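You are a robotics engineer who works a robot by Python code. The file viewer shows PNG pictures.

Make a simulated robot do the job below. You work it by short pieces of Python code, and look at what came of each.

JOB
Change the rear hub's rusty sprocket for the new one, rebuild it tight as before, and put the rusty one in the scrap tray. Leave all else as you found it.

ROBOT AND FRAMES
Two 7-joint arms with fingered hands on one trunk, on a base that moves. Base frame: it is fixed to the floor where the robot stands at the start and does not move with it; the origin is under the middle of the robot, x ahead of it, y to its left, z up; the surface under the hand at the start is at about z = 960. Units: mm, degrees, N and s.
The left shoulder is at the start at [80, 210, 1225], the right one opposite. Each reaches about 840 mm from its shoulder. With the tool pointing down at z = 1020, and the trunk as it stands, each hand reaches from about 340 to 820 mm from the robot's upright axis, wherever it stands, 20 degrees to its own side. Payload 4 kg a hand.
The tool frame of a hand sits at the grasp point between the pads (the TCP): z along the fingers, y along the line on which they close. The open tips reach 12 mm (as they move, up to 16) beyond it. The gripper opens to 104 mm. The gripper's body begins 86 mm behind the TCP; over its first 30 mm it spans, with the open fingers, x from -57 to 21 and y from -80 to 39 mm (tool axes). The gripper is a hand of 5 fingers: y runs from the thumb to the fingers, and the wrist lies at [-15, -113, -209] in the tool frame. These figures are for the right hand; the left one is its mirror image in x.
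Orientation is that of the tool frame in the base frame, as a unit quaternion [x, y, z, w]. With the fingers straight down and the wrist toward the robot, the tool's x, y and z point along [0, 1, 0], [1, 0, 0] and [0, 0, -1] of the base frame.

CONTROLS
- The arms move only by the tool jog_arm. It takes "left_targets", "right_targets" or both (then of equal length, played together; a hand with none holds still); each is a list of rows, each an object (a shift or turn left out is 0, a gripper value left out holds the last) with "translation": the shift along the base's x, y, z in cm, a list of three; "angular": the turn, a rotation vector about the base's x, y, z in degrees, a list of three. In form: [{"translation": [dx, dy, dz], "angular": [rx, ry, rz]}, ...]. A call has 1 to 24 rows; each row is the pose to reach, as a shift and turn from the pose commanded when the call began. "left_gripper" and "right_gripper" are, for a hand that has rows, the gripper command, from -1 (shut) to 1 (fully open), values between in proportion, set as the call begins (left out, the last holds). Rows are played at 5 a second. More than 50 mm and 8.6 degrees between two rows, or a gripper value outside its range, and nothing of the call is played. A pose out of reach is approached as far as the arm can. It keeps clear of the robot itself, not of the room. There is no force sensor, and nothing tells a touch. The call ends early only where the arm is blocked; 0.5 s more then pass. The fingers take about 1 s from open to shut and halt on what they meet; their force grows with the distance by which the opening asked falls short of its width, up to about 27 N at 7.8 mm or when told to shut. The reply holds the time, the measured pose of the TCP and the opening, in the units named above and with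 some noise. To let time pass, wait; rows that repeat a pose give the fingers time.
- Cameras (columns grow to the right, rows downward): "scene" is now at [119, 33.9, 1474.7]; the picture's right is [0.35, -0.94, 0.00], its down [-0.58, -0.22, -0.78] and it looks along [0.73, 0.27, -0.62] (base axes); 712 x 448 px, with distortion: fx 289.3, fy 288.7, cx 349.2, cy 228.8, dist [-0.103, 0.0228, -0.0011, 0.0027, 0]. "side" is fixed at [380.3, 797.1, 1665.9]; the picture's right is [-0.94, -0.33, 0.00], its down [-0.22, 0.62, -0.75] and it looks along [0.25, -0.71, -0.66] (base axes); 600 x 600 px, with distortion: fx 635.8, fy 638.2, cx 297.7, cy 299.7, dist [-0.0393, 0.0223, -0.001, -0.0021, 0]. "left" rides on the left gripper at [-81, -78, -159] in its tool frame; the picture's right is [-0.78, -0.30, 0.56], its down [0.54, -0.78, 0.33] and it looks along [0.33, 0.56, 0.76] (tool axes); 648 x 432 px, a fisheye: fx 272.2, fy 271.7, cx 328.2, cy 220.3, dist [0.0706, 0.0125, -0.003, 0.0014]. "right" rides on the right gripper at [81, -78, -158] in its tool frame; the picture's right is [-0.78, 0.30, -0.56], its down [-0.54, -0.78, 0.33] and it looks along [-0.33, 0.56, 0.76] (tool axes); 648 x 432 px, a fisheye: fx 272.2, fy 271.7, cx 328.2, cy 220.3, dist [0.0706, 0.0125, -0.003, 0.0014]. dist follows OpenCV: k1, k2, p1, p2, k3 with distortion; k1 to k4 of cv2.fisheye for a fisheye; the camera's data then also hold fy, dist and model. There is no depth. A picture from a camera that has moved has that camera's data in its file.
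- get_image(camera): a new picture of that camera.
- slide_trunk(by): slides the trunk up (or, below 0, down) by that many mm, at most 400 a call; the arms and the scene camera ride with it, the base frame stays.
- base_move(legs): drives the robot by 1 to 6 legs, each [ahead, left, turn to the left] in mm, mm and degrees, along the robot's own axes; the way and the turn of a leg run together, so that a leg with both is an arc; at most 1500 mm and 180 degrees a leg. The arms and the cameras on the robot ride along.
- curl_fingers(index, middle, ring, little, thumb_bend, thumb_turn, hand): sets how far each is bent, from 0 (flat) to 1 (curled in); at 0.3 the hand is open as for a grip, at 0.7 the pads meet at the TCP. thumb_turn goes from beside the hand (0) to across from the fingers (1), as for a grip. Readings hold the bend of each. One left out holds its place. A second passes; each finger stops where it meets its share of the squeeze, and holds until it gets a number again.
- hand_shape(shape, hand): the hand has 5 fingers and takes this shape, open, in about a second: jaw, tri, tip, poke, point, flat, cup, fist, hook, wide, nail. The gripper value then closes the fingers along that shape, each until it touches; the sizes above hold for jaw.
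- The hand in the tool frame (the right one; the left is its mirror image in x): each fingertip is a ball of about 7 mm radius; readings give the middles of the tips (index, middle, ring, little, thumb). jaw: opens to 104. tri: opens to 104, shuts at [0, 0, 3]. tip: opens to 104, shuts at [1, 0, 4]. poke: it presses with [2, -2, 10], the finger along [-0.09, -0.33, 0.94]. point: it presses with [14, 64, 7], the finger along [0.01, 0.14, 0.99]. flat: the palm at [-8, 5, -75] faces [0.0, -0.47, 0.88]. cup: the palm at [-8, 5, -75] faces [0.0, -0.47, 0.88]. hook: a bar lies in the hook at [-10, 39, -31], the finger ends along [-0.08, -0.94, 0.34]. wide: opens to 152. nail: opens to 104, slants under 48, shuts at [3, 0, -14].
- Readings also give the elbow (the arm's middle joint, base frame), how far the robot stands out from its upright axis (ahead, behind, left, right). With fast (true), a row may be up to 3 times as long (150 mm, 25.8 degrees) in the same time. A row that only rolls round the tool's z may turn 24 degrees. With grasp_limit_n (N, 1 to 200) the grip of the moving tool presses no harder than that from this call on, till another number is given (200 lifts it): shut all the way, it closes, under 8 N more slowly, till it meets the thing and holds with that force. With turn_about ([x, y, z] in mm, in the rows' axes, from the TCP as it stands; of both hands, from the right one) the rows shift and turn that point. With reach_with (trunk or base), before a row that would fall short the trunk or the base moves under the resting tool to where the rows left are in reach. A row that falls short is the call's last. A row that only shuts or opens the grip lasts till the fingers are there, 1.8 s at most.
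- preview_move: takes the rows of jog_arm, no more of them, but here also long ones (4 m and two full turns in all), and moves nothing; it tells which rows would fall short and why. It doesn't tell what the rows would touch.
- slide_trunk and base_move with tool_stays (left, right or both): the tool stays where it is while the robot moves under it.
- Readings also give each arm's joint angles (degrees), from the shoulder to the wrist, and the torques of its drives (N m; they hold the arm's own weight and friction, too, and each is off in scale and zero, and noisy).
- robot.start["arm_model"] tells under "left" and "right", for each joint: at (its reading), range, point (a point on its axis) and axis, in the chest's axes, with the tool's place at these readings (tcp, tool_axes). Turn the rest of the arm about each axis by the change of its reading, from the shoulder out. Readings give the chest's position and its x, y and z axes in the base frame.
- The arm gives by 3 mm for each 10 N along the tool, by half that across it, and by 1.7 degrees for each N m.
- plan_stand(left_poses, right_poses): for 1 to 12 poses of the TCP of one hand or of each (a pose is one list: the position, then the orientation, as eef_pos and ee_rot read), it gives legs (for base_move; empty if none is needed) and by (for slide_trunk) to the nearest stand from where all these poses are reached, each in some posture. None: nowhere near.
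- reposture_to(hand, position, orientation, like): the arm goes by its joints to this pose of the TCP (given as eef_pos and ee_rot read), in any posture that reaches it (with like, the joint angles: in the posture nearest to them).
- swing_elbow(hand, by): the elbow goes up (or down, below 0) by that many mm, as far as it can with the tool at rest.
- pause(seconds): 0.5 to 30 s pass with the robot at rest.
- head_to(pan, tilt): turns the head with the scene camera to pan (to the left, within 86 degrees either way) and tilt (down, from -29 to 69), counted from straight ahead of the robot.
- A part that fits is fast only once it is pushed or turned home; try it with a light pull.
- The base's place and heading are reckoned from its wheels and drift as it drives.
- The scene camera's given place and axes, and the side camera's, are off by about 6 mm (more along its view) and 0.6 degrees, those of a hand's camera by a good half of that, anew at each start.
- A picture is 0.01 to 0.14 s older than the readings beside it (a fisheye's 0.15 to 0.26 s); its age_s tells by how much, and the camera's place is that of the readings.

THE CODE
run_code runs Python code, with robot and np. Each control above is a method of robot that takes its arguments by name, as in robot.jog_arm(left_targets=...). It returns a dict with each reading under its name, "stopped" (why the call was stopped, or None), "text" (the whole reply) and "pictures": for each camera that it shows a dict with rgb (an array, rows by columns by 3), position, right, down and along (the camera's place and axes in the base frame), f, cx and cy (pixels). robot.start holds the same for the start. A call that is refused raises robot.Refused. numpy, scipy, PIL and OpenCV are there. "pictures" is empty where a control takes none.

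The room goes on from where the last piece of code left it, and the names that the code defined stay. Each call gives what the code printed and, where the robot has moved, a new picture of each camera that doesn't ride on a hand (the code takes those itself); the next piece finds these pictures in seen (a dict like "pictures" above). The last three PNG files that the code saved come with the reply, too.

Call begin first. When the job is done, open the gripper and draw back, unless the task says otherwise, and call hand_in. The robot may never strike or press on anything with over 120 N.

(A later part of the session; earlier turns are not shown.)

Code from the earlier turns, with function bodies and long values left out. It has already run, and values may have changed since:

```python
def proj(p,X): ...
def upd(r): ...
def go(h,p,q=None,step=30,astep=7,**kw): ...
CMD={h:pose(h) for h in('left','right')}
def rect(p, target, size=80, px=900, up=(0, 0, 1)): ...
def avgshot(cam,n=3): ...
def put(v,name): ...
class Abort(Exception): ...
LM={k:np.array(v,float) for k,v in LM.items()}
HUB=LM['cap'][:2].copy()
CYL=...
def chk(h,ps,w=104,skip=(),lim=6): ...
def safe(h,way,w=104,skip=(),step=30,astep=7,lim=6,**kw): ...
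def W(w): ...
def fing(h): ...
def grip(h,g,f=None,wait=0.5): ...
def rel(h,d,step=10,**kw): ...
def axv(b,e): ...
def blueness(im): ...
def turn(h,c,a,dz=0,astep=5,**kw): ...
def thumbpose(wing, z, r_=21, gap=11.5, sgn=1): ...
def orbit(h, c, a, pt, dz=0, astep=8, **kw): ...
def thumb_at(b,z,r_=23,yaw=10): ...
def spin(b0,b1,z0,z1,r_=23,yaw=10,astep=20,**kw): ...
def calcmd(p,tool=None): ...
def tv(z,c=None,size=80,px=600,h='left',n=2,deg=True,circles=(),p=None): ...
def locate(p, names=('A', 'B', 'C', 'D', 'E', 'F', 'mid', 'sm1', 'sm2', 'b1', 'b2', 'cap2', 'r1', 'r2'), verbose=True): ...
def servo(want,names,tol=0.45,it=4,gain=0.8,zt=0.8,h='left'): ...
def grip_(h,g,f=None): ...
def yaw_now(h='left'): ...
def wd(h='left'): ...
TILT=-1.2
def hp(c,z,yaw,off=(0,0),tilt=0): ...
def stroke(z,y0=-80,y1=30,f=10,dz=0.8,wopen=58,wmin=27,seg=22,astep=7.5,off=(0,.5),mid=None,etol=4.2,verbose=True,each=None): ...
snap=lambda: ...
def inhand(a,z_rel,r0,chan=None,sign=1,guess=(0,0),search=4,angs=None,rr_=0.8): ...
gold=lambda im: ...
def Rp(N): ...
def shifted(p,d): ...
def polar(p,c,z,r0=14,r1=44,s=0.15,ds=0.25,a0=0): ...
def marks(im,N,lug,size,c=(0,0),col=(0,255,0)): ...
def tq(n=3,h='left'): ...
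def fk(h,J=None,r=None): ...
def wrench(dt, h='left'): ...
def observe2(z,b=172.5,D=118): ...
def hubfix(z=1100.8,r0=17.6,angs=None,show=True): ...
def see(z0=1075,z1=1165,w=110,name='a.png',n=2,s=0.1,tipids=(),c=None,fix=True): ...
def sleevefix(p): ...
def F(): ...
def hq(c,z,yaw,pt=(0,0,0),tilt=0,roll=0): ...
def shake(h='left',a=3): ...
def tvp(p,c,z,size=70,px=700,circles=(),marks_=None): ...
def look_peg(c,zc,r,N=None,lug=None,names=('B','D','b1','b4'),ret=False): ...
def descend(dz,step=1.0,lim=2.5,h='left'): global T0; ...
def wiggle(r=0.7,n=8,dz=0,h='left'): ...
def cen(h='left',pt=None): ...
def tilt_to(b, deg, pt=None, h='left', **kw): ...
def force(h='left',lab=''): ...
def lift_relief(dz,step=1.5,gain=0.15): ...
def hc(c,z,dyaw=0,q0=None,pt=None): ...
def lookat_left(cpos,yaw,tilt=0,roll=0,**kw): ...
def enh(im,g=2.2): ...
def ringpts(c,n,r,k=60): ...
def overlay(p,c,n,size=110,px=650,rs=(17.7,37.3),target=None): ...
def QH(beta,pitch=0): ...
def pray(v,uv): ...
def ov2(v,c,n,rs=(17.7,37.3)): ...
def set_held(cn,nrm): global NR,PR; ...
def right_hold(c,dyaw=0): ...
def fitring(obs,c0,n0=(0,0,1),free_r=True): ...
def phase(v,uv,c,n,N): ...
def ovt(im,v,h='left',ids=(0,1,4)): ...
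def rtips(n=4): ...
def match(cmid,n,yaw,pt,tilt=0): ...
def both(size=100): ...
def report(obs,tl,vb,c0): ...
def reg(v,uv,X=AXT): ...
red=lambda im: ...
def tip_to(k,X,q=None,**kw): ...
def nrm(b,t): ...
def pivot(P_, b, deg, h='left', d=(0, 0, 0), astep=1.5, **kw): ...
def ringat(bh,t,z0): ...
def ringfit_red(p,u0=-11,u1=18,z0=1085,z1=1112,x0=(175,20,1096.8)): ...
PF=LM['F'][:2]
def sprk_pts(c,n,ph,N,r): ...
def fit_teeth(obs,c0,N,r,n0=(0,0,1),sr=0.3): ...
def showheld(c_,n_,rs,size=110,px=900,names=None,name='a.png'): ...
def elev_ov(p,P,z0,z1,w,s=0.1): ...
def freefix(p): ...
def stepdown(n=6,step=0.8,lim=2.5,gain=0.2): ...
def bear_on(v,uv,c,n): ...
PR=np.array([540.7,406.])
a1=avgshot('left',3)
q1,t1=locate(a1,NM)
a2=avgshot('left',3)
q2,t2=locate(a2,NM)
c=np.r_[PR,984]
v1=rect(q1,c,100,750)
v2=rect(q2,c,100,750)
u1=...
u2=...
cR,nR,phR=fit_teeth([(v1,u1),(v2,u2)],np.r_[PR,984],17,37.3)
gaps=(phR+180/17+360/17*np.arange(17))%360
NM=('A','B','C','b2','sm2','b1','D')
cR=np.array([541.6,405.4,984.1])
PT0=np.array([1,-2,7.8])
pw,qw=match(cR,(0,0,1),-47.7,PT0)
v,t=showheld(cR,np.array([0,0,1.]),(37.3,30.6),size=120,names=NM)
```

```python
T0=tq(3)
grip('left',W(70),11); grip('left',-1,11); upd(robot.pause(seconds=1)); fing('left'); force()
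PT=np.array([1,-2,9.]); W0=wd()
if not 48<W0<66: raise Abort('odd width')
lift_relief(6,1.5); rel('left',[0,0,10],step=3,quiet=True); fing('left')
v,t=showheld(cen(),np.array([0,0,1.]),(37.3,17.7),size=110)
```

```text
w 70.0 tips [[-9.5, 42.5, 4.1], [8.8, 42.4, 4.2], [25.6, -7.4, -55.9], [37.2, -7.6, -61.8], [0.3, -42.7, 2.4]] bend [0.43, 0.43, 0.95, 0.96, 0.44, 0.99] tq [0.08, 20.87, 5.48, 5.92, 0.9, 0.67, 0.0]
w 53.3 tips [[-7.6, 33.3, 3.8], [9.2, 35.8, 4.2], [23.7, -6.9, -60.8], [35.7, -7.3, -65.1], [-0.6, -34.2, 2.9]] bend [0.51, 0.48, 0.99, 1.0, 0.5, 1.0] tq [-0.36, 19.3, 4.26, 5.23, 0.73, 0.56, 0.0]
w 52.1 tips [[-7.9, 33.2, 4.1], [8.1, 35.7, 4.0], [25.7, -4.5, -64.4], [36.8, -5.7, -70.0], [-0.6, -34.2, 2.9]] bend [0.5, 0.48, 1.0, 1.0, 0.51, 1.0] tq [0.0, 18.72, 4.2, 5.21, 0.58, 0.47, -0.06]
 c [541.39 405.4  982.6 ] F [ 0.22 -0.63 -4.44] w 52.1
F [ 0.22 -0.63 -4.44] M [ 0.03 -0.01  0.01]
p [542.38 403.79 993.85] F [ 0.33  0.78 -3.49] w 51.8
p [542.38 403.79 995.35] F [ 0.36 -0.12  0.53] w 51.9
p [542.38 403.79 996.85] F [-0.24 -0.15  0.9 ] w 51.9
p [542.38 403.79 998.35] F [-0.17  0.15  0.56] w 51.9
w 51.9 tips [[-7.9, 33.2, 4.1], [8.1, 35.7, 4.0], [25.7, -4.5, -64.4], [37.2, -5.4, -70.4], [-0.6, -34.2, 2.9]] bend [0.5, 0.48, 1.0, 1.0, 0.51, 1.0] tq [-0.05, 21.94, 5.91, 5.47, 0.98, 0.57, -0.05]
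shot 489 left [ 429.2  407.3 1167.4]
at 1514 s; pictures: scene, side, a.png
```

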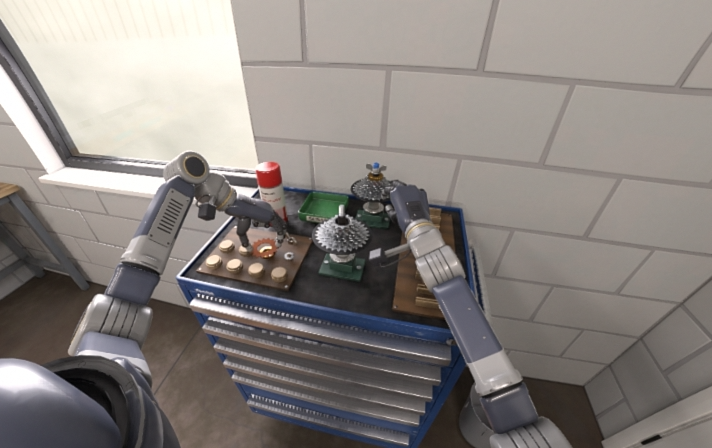

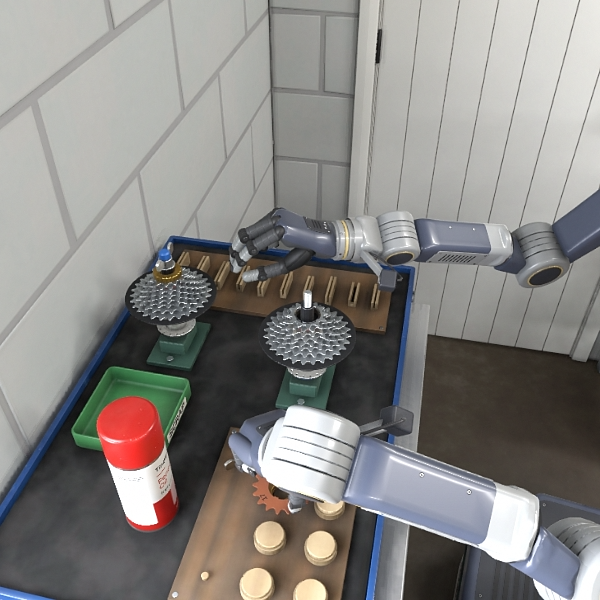

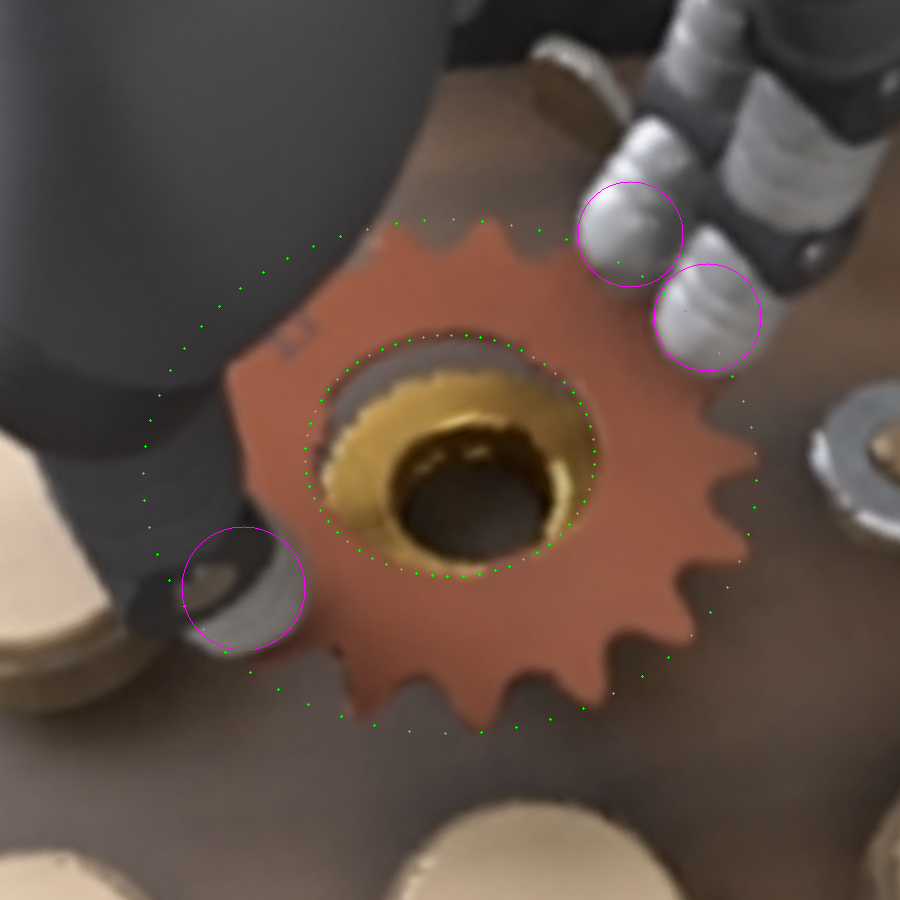

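```python
ul=[(393,222),(492,218),(759,461),(750,556),(692,642),(599,708),(483,731),(362,720),(255,665)]
cl,nl,phl=fit_teeth([(v,ul)],cen(),17,37.2,sr=.02); d=cl-v['position']; X=v['position']+d*(CMD['left'][0][2]-10.0-v['position'][2])/d[2]
PT=CMD['left'][1].inv().apply(X-CMD['left'][0]); print(PT)
CYL.pop('rusty',None); cc=cen()
safe('left',[hq(cc,1008,-47.7,PT),hq(PF,1008,-37.5,PT),hq(PF+[2.5,1.5],992,-37.5,PT)],w=55,skip=('pegF','ring'),step=10,astep=3,quiet=True,lim=3)
NM=('B','C','D','E','b4','sm2','b1')
want=hq(PF,989,-37.5,PT)[0]; a,q_,t=servo(want,NM,it=4,tol=0.35)
v,t=showheld(t+CMD['left'][1].apply(PT),np.array([0,0,1.]),(37.3,17.7),size=100,names=NM)
```

```text
c [542.9  404.65 997.58] tilt 2.3 low side 211 tooth phase 15.0 dr -0.00 rms 0.15
[ 0.59 -0.63 10.  ]
shot 490 left [ 421.5  502.3 1160.9]
tcp [ 532.96  518.85 1002.05] minus cmd [-0.69  0.46  0.05] rot [-0.15  0.12 -0.01] {'B': np.float64(0.1), 'C': np.float64(0.5), 'D': np.float64(0.7), 'E': np.float64(0.5), 'b4': np.float64(0.2), 'sm2': np.float64(0.6), 'b1': np.float64(0.5)}
  servo err [-1.81 -1.96 -3.05]
shot 491 left [ 421.   501.  1157.8]
  servo err [-1.45 -0.57  0.17]
shot 492 left [ 419.2  500.3 1158. ]
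  servo err [ 0.14 -0.78  0.36]
shot 493 left [ 419.7  500.4 1159. ]
  servo err [0.28 0.99 0.09]
shot 494 left [ 419.7  500.5 1159. ]
at 1522 s; pictures: scene, side, a.png
```

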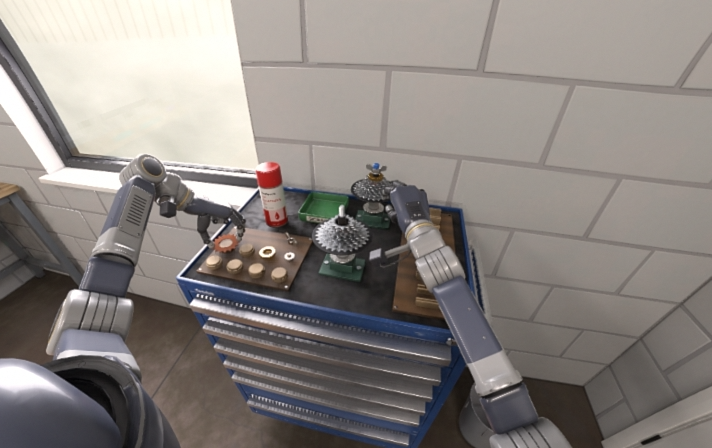

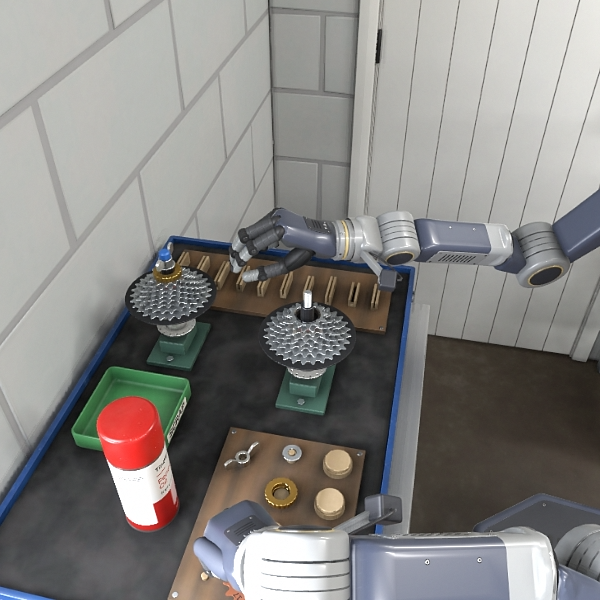

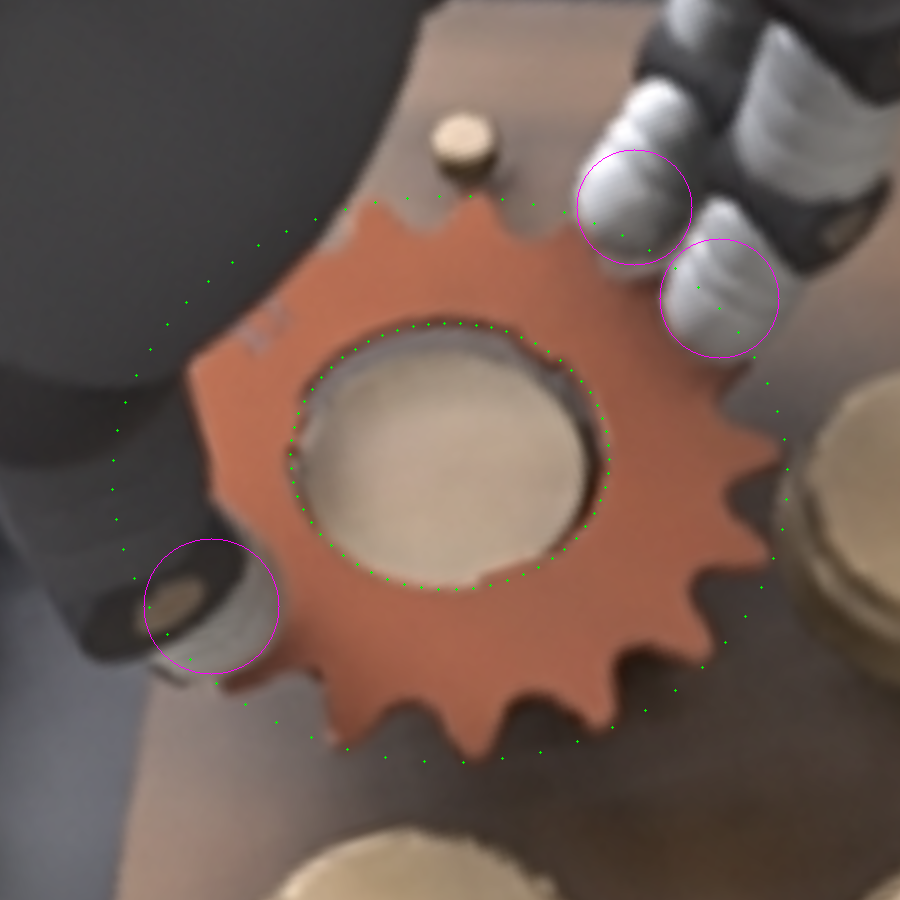

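```python
rel('left',[0,0.6,-1.5],quiet=True); T0=tq(2); print(stepdown(9,0.8,2.0))
v,t=showheld(cen(),np.array([0,0,1.]),(),size=100,names=NM); print(t+CMD['left'][1].apply(PT))
```

```text
0 c [531.   517.19 987.68] F [ 0.33 -0.04 -0.21] w 51.9
1 c [531.   517.19 986.88] F [-0.09  0.06  0.1 ] w 51.9
2 c [531.   517.19 986.08] F [ 0.16 -0.19 -0.18] w 51.9
3 c [531.   517.19 985.28] F [ 0.55  0.11 -1.23] w 51.9
4 c [531.   517.19 984.48] F [ 1.44  1.2  -3.51] w 51.9
True
shot 495 left [ 419.7  500.4 1154.5]
[531.53 517.38 984.45]
at 1528 s; pictures: scene, side, a.png
```

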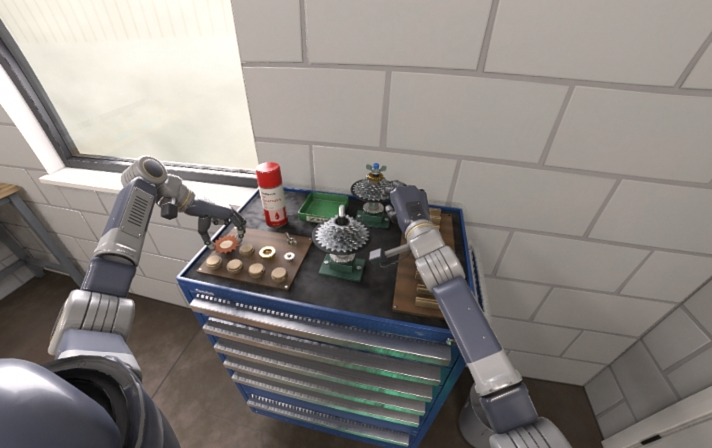

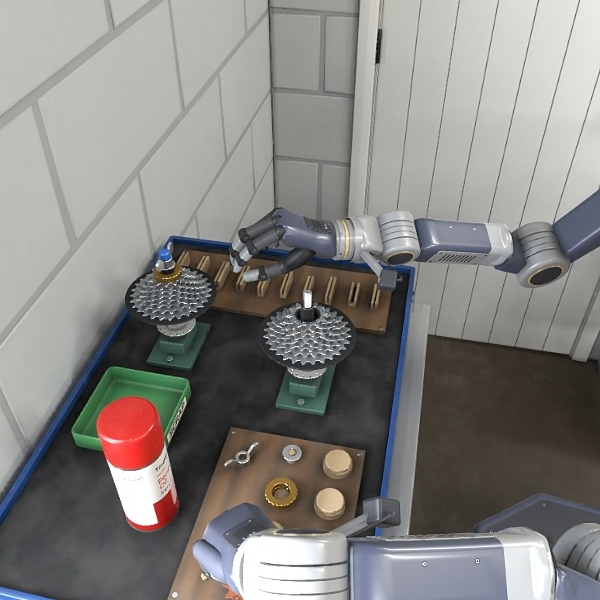

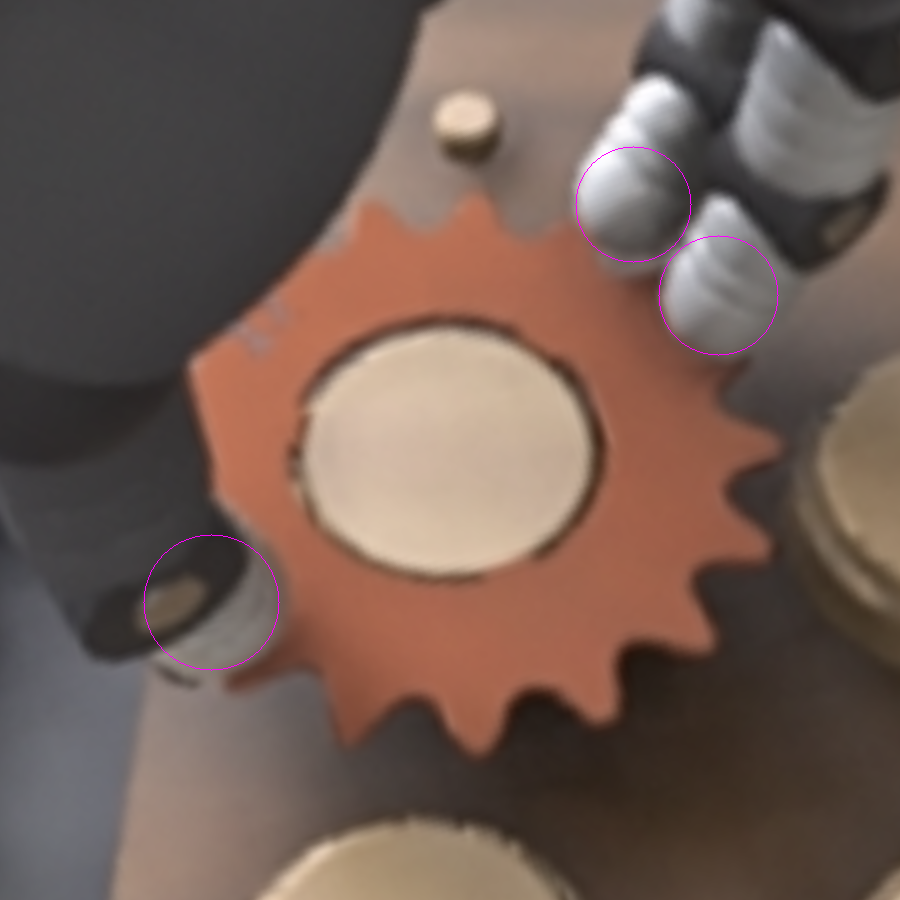

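```python
rel('left',[-0.2,-0.2,0.6],quiet=True); force(); RUSTPICK=CMD['left']
grip('left',-1,4); grip('left',W(60),4); grip('left',W(68),4); grip('left',W(80),6)
v,t=showheld(cen(),np.array([0,0,1.]),(),size=110,names=NM,name='b.png')
rel('left',[0,0,25],step=5,quiet=True)
CYL['rusty']=(PF[0],PF[1],38,991)
PM=LM['mid'][:2]
grip_('left',W(56),6)
safe('left',[hp(PM,1020,-37.5),hp(PM,1005,-37.5)],w=56,skip=('ring',),quiet=True)
NM=('A','B','C','E','b2','sm2','b1','D')
upd(robot.pause(seconds=0.5)); a1=avgshot('left',3); q1,t1=locate(a1,NM)
put(np.hstack([rect(q1,np.r_[PM,980],60,700)['rgb'],tvp(q1,PM,983,size=60,circles=(20.25,))]),'a.png')
```

```text
c [530.8  516.99 985.08] F [-0.68 -0.86 -1.76] w 51.9
w 52.9 tips [[-7.9, 33.2, 4.1], [8.9, 36.0, 3.5], [24.8, -5.5, -63.2], [36.2, -5.7, -68.1], [-0.6, -34.2, 2.9]] bend [0.5, 0.48, 1.0, 1.0, 0.5, 1.0] tq [0.06, 22.52, 4.44, 6.46, 0.91, 0.46, 0.02]
w 60.6 tips [[-9.2, 36.5, 3.9], [9.2, 36.9, 3.9], [25.0, -7.5, -55.4], [36.0, -9.1, -62.4], [0.1, -39.3, 3.1]] bend [0.47, 0.47, 0.95, 0.96, 0.46, 1.0] tq [0.14, 23.33, 4.61, 6.21, 0.95, 0.55, -0.03]
w 66.6 tips [[-8.5, 39.8, 5.0], [9.4, 40.9, 4.2], [25.0, -7.5, -55.4], [36.0, -9.1, -62.4], [0.4, -41.9, 3.6]] bend [0.44, 0.44, 0.95, 0.96, 0.44, 0.99] tq [0.02, 23.4, 4.9, 6.23, 0.95, 0.52, 0.0]
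w 79.6 tips [[-8.1, 47.2, 4.3], [9.5, 46.6, 4.3], [25.0, -7.5, -55.4], [36.0, -9.1, -62.4], [0.0, -47.8, 3.5]] bend [0.4, 0.39, 0.95, 0.96, 0.39, 0.99] tq [0.14, 23.24, 4.74, 6.29, 0.95, 0.52, -0.03]
shot 496 left [ 419.5  499.  1153.5]
shot 497 left [ 433.1  385.5 1162.6]
tcp [ 543.97  401.77 1003.05] minus cmd [-1.96 -0.98 -1.95] rot [-0.09  0.23  0.03] {'A': np.float64(0.2), 'B': np.float64(0.2), 'C': np.float64(0.2), 'E': np.float64(0.3), 'b2': np.float64(0.7), 'sm2': np.float64(0.3), 'b1': np.float64(0.8)}
at 1541 s; pictures: scene, side, b.png, a.png
```

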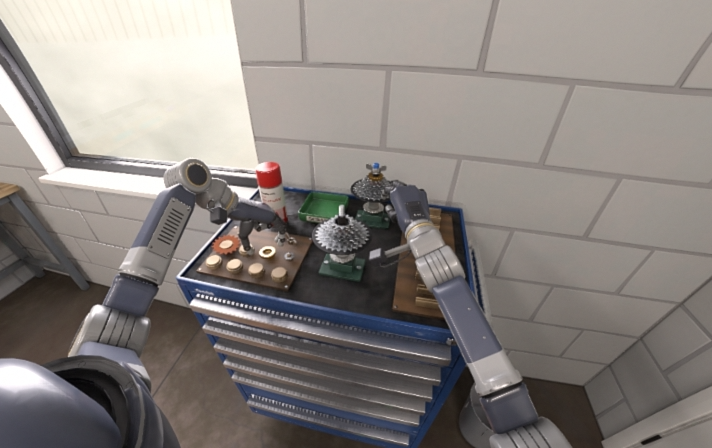

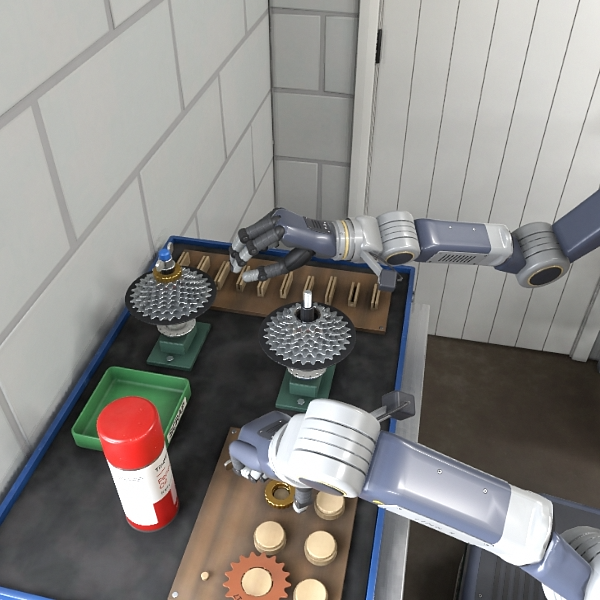

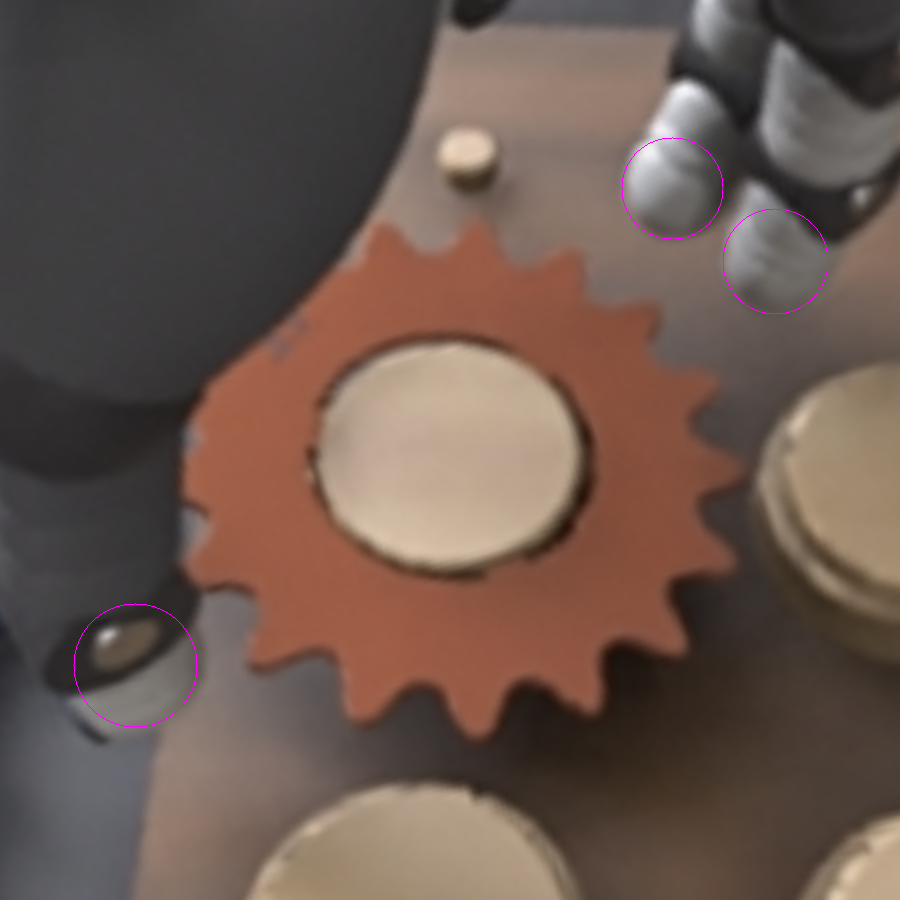

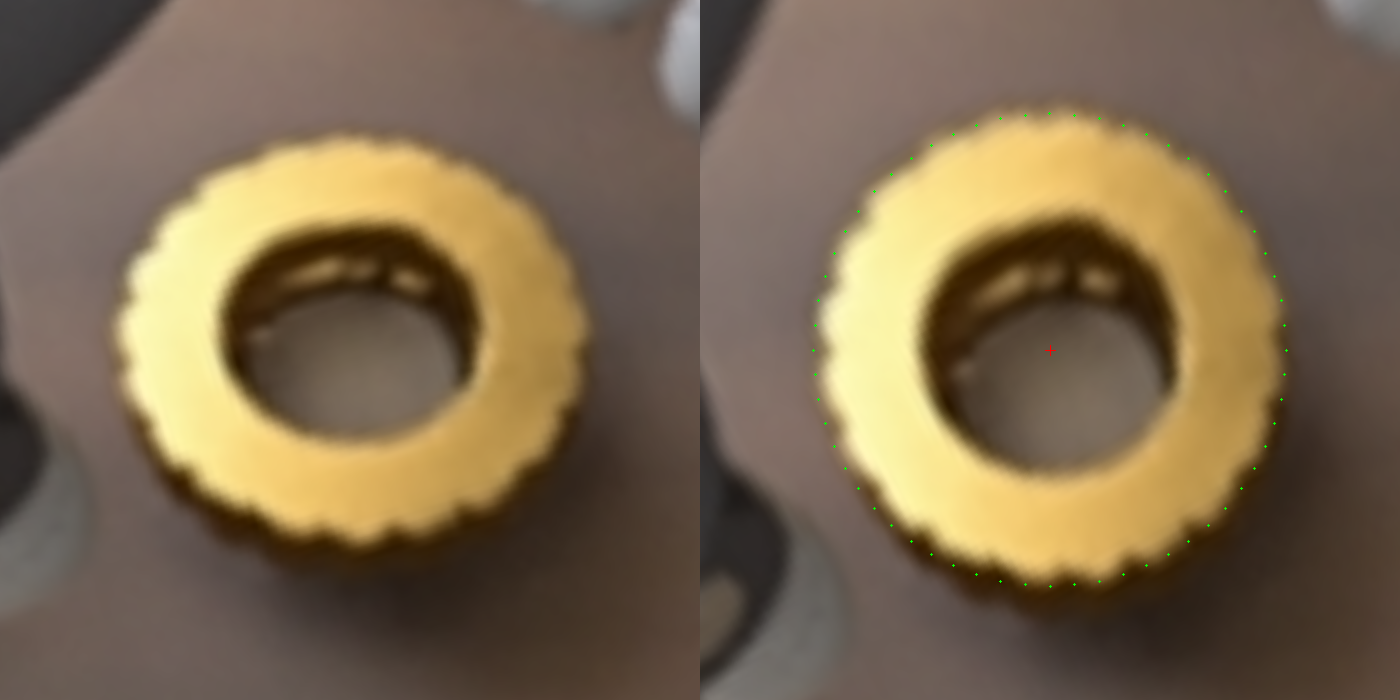

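```python
print('TILT',TILT)
cL=np.array([546.2,402.8]); want,qw=hp(cL,984.0,-37.5,(0,0.5),0)
go('left',want+[2,1,12],qw,step=3,quiet=True); a,q_,t=servo(want+[0,0,9],NM,it=3)
T0=tq(2); print(descend(8,2,2.5)); a,q_,t=servo(want,NM,it=3); force()
grip('left',W(46),8); grip('left',-1,8); upd(robot.pause(seconds=1)); fing('left'); force()
v,t=showheld(np.r_[cL,983],np.array([0,0,1.]),(20.25,11),size=80,names=NM)
```

```text
TILT -1.2
shot 498 left [ 434.5  389.  1153.5]
tcp [546.64 404.93 994.38] minus cmd [-1.16  0.82 -1.62] rot [-0.18  0.11  0.07] {'A': np.float64(0.1), 'B': np.float64(0.3), 'C': np.float64(0.1), 'E': np.float64(0.2), 'b2': np.float64(0.3), 'sm2': np.float64(0.2), 'b1': np.float64(0.6)}
  servo err [-0.84 -1.82 -1.38]
shot 499 left [ 435.2  386.2 1152.7]
  servo err [-0.92 -0.25 -0.31]
shot 500 left [ 435.2  385.8 1152.7]
  servo err [-0.57  0.32 -0.11]
z 992.7 F [-0.14 -0.21 -0.3 ] w 56.0
z 990.7 F [-0.06  0.08 -0.52] w 56.0
z 988.7 F [ 0.09  0.01 -0.2 ] w 56.0
z 986.7 F [-0.13 -0.21 -0.05] w 56.0
False
shot 501 left [ 433.5  386.4 1145. ]
tcp [546.12 402.58 985.44] minus cmd [-0.28  0.14 -1.22] rot [-0.16  0.23  0.01] {'A': np.float64(0.1), 'B': np.float64(0.2), 'C': np.float64(0.3), 'E': np.float64(0.4), 'b2': np.float64(0.4), 'sm2': np.float64(0.3), 'b1': np.float64(0.2)}
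  servo err [-0.32  0.52 -1.44]
shot 502 left [ 434.   386.3 1143.6]
  servo err [-0.11  0.42 -0.21]
 c [546.01 403.71 975.5 ] F [-0.31  0.08 -0.12] w 56.0
w 46.0 tips [[-9.4, 29.4, 5.3], [9.3, 28.9, 3.6], [25.0, -7.5, -55.4], [37.2, -8.1, -61.7], [-0.6, -30.5, 3.1]] bend [0.52, 0.52, 0.95, 0.96, 0.52, 1.0] tq [0.1, 20.42, 5.9, 5.92, 0.8, 0.77, 0.01]
w 33.6 tips [[-8.3, 22.8, 4.4], [8.9, 24.5, 3.7], [24.7, -5.8, -64.4], [35.8, -5.9, -70.4], [0.1, -24.9, 2.7]] bend [0.58, 0.57, 1.0, 1.0, 0.56, 1.0] tq [0.08, 20.58, 5.66, 5.97, 0.8, 0.77, -0.01]
w 33.6 tips [[-8.3, 22.8, 4.4], [8.9, 24.5, 3.7], [25.1, -3.8, -65.8], [36.9, -4.7, -72.0], [0.1, -24.9, 2.7]] bend [0.58, 0.57, 1.0, 1.0, 0.56, 1.0] tq [0.24, 20.46, 5.94, 6.03, 0.74, 0.81, 0.0]
 c [546.01 403.71 975.5 ] F [-0.05 -0.04 -0.16] w 33.6
shot 503 left [ 434.   386.4 1143.6]
at 1557 s; pictures: scene, side, a.png
```

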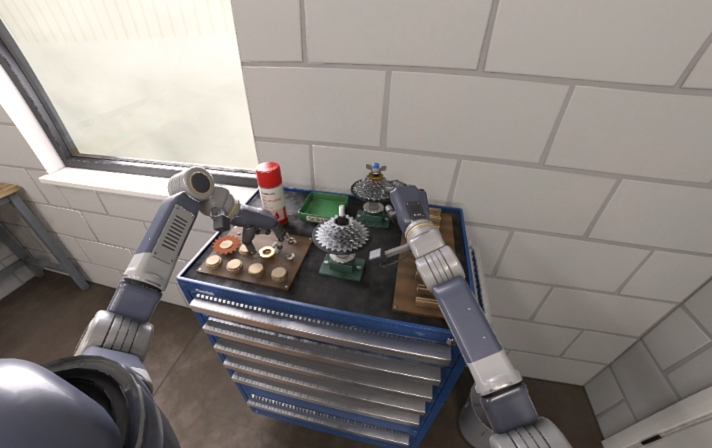

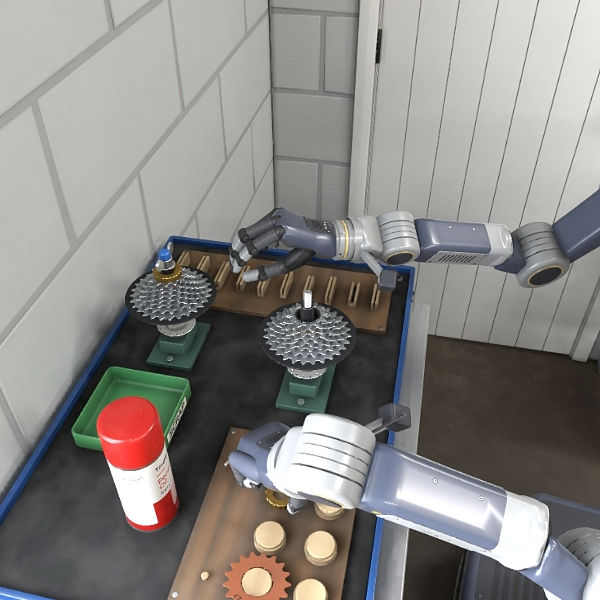

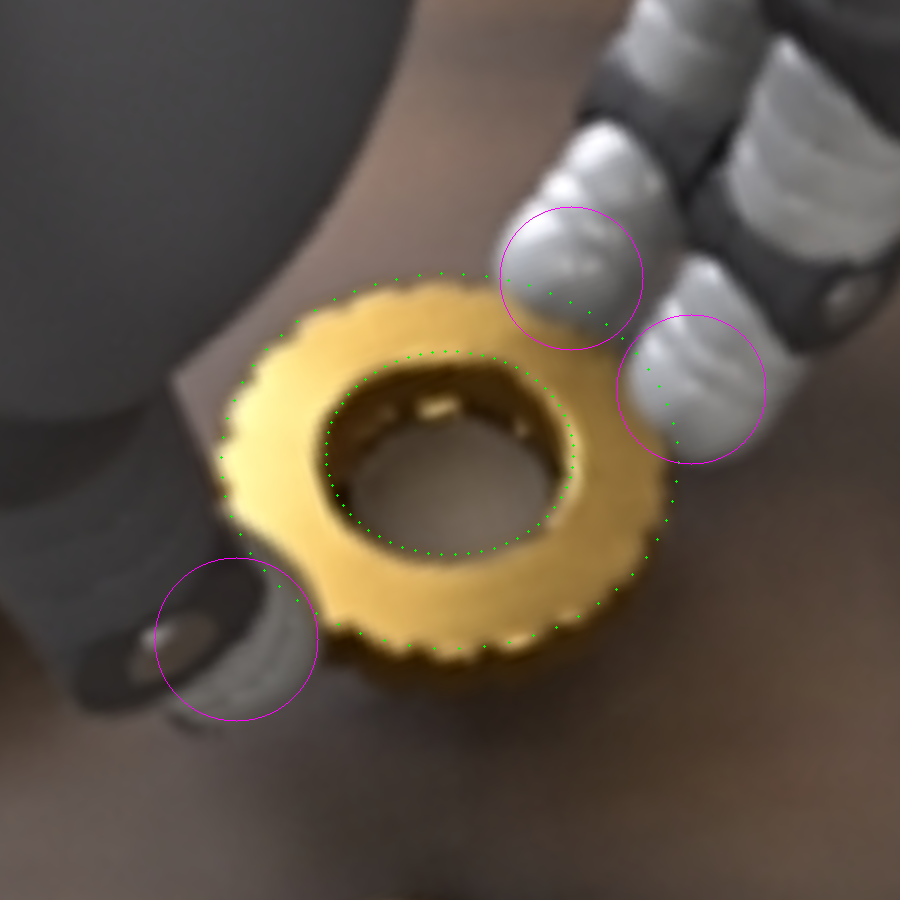

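```python
PT=np.array([0,0,1.3]); W0=wd()
rel('left',[0,0,10],step=2,quiet=True); fing('left'); CYL.pop('ring',None)
cc=cen()
safe('left',[hq(cc,1080,-30,PT),hq((540,340),1175,-20,PT),hq(HUB,1175,-20,PT)],w=50,step=18,astep=4,quiet=True)
go('left',*hq(HUB+[0.8,-0.3],1138,-20,PT),step=5,quiet=True); fing('left')
v,t=showheld(cen(),np.array([0,0,1.]),(20.25,11),size=80,name='b.png')
see(1098,1148,80,'a.png',fix=False,s=0.07,tipids=(4,0,1))
```

```text
w 32.8 tips [[-8.3, 22.8, 4.4], [8.6, 23.9, 4.3], [25.1, -3.8, -65.8], [36.9, -4.7, -72.0], [-1.0, -25.5, 2.9]] bend [0.57, 0.58, 1.0, 1.0, 0.57, 1.0] tq [0.11, 21.08, 6.02, 5.45, 0.84, 0.73, -0.05]
w 34.6 tips [[-8.3, 22.8, 4.4], [8.6, 23.9, 4.3], [25.1, -3.8, -65.8], [36.9, -4.7, -72.0], [-1.0, -25.5, 2.9]] bend [0.58, 0.58, 1.0, 1.0, 0.56, 1.0] tq [0.29, 19.11, 6.43, 3.06, -0.27, 1.15, 0.07]
shot 504 left [ 477.8  163.2 1296.7]
shot 505 right [ 508.8  116.9 1103.1]
at 1565 s; pictures: scene, side, b.png, a.png
```

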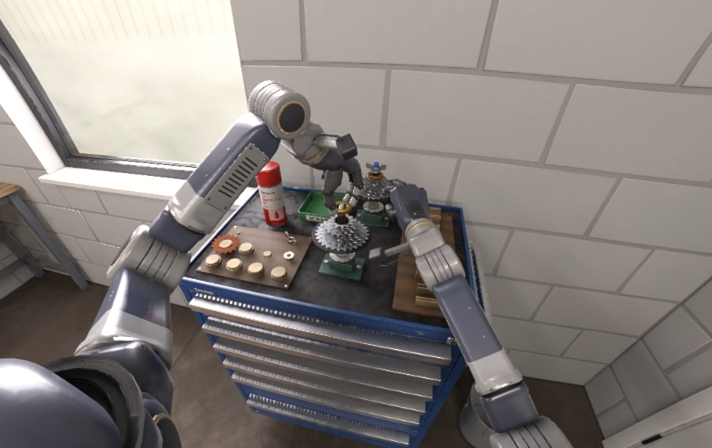

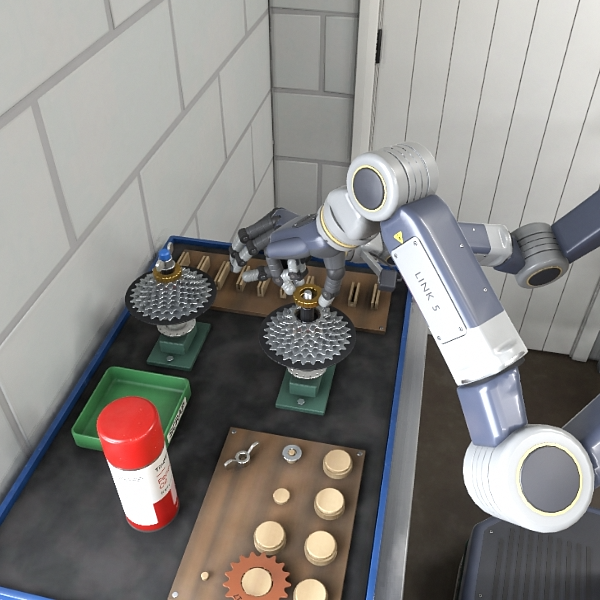

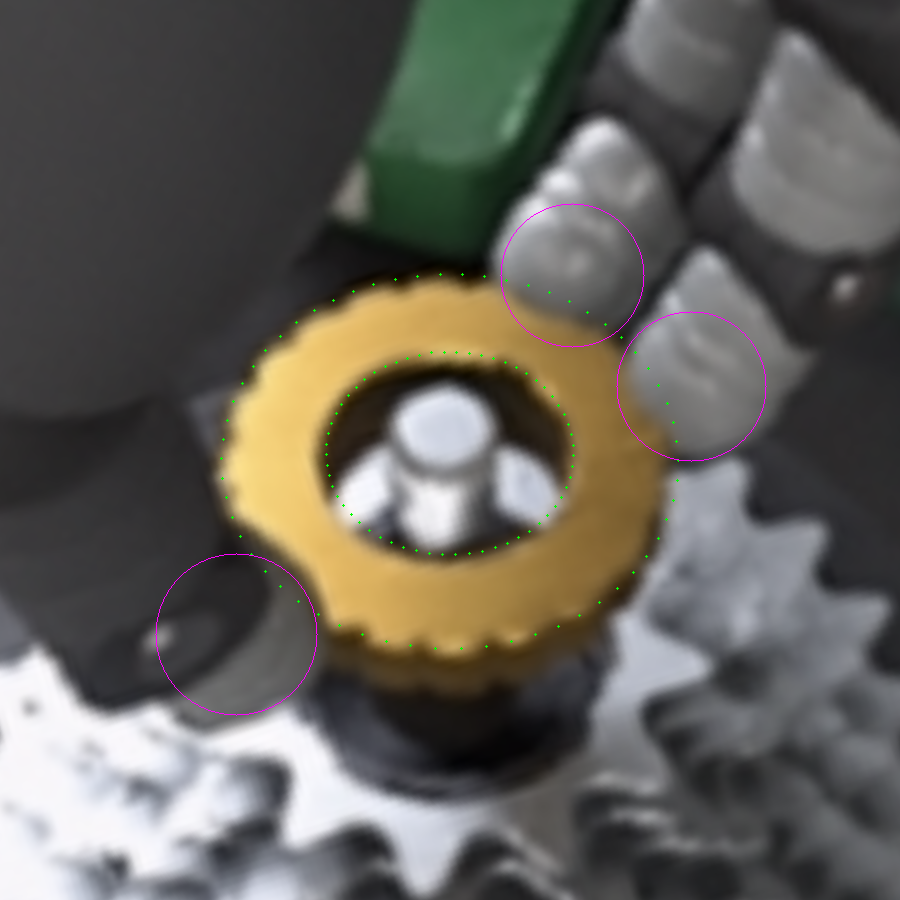

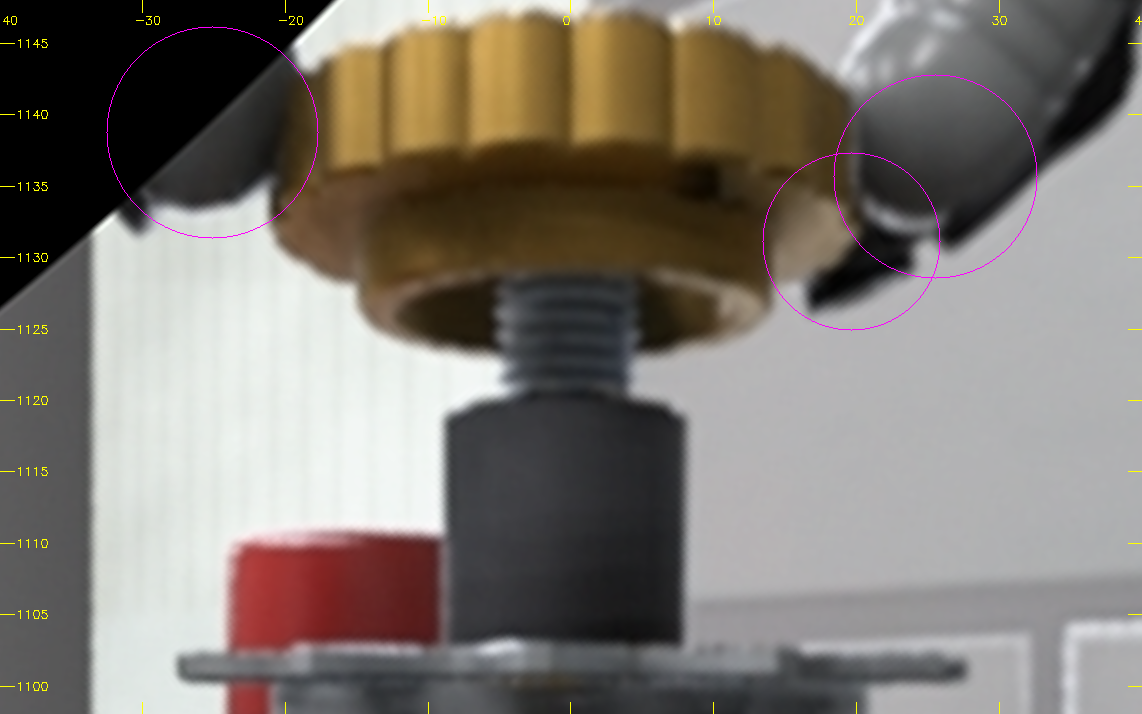

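```python
T0=tq(2); rel('left',[0,0,-5],step=2,quiet=True); force(); print(descend(4,2,2.5)); rel('left',[0,0,-11.5],step=3,quiet=True); force()
v,t=showheld(cen(),np.array([0,0,1.]),(20.25,11),size=80,name='b.png')
see(1092,1132,80,'a.png',fix=False,s=0.06)
for X in (np.r_[HUB,1140.7],np.r_[HUB,1118.2]): print(proj(v,[X]))
```

```text
c [ 578.76  214.15 1133.  ] F [-0.67  0.29  1.05] w 33.5
z 1132.3 F [-0.36 -0.03  0.39] w 33.5
z 1130.3 F [-0.29 -0.1   0.58] w 33.5
False
 c [ 578.76  214.15 1117.5 ] F [-1.33  0.06  0.35] w 33.5
shot 506 left [ 476.9  165.4 1277.5]
shot 507 right [ 508.8  116.8 1103.1]
[[441.57 288.76]]
[[442.34 450.26]]
at 1572 s; pictures: scene, side, b.png, a.png
```

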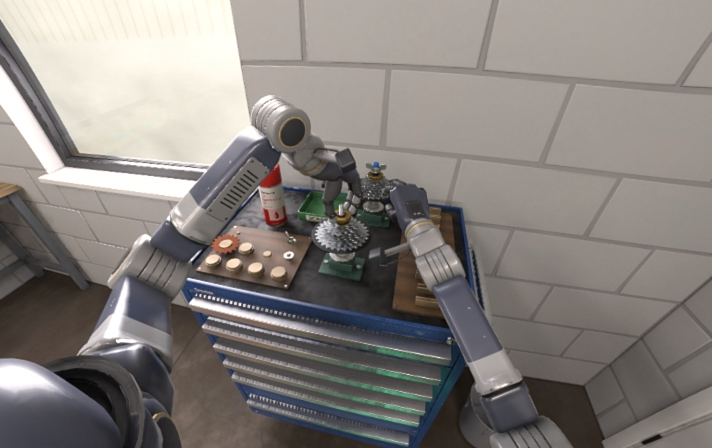

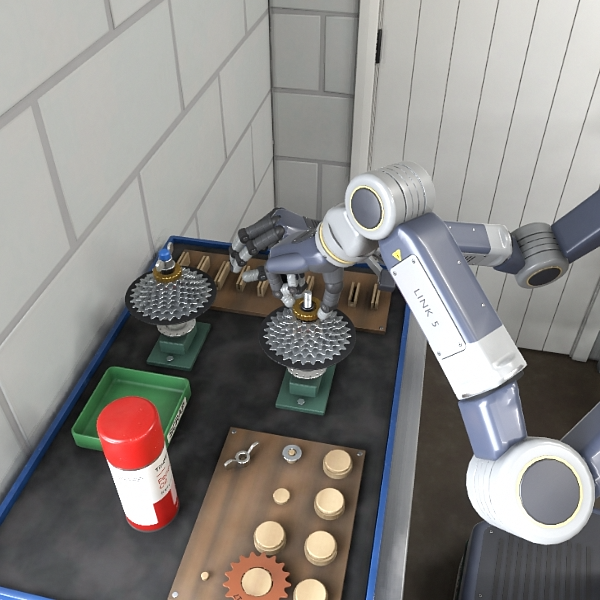

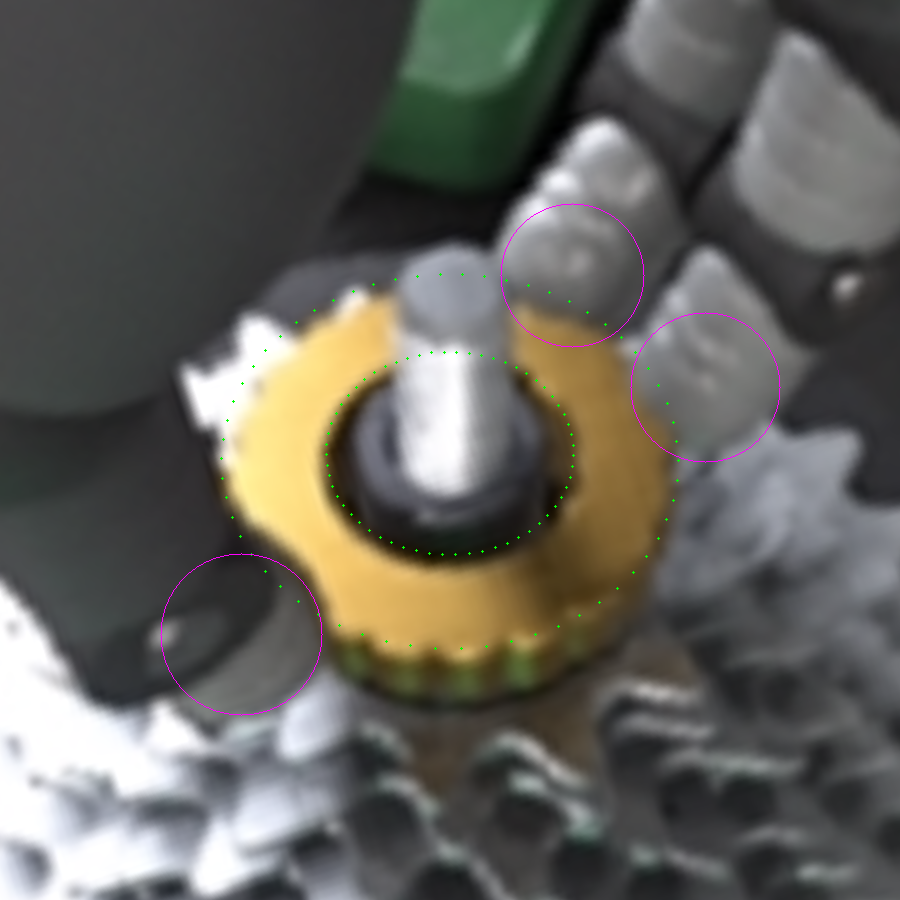

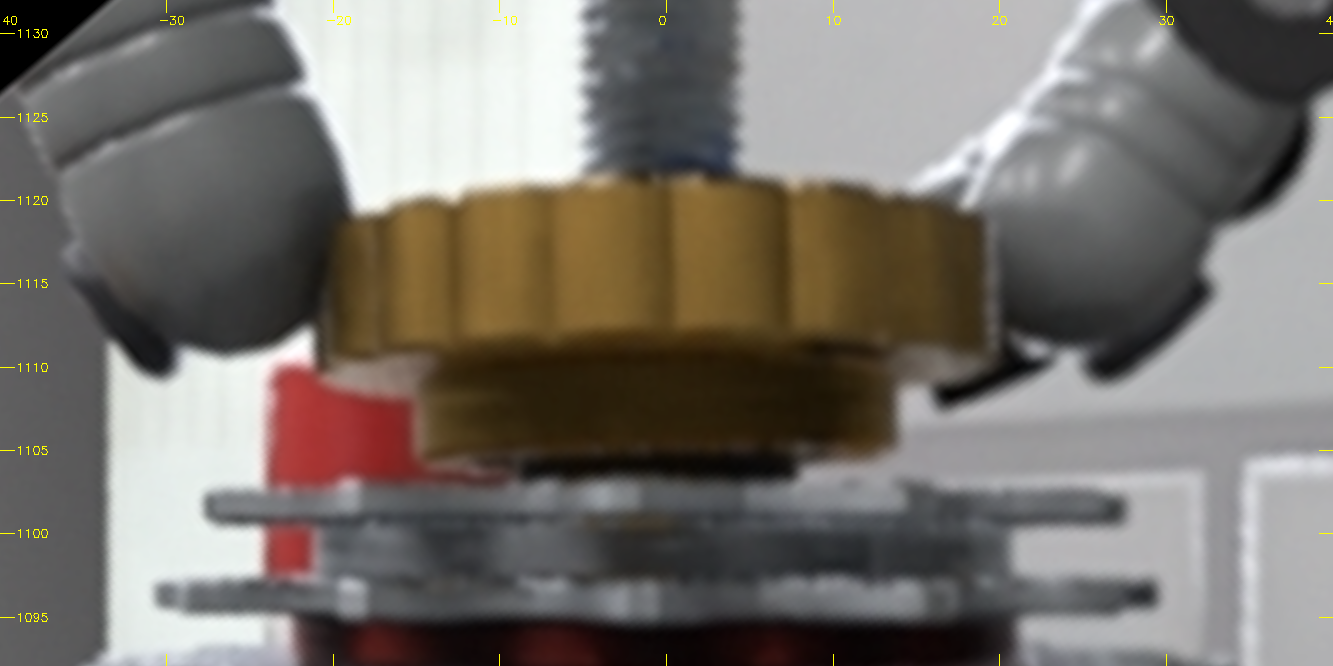

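```python
tilt_to(335,0.8); rel('left',0.6*axv(26,0),quiet=True); T0=tq(3)
print(stepdown(9,0.7,2.5))
v,t=showheld(cen(),np.array([0,0,1.]),(20.25,11),size=80,name='b.png')
see(1092,1132,80,'a.png',fix=False,s=0.06)
```

```text
0 c [ 579.3   214.41 1116.8 ] F [ 1.25  0.3  -0.72] w 34.3
1 c [ 579.05  214.41 1116.1 ] F [-1.24 -0.51 -3.72] w 35.0
True
shot 508 left [ 479.2  162.3 1275.6]
shot 509 right [ 508.7  116.6 1103.1]
at 1577 s; pictures: scene, side, b.png, a.png
```

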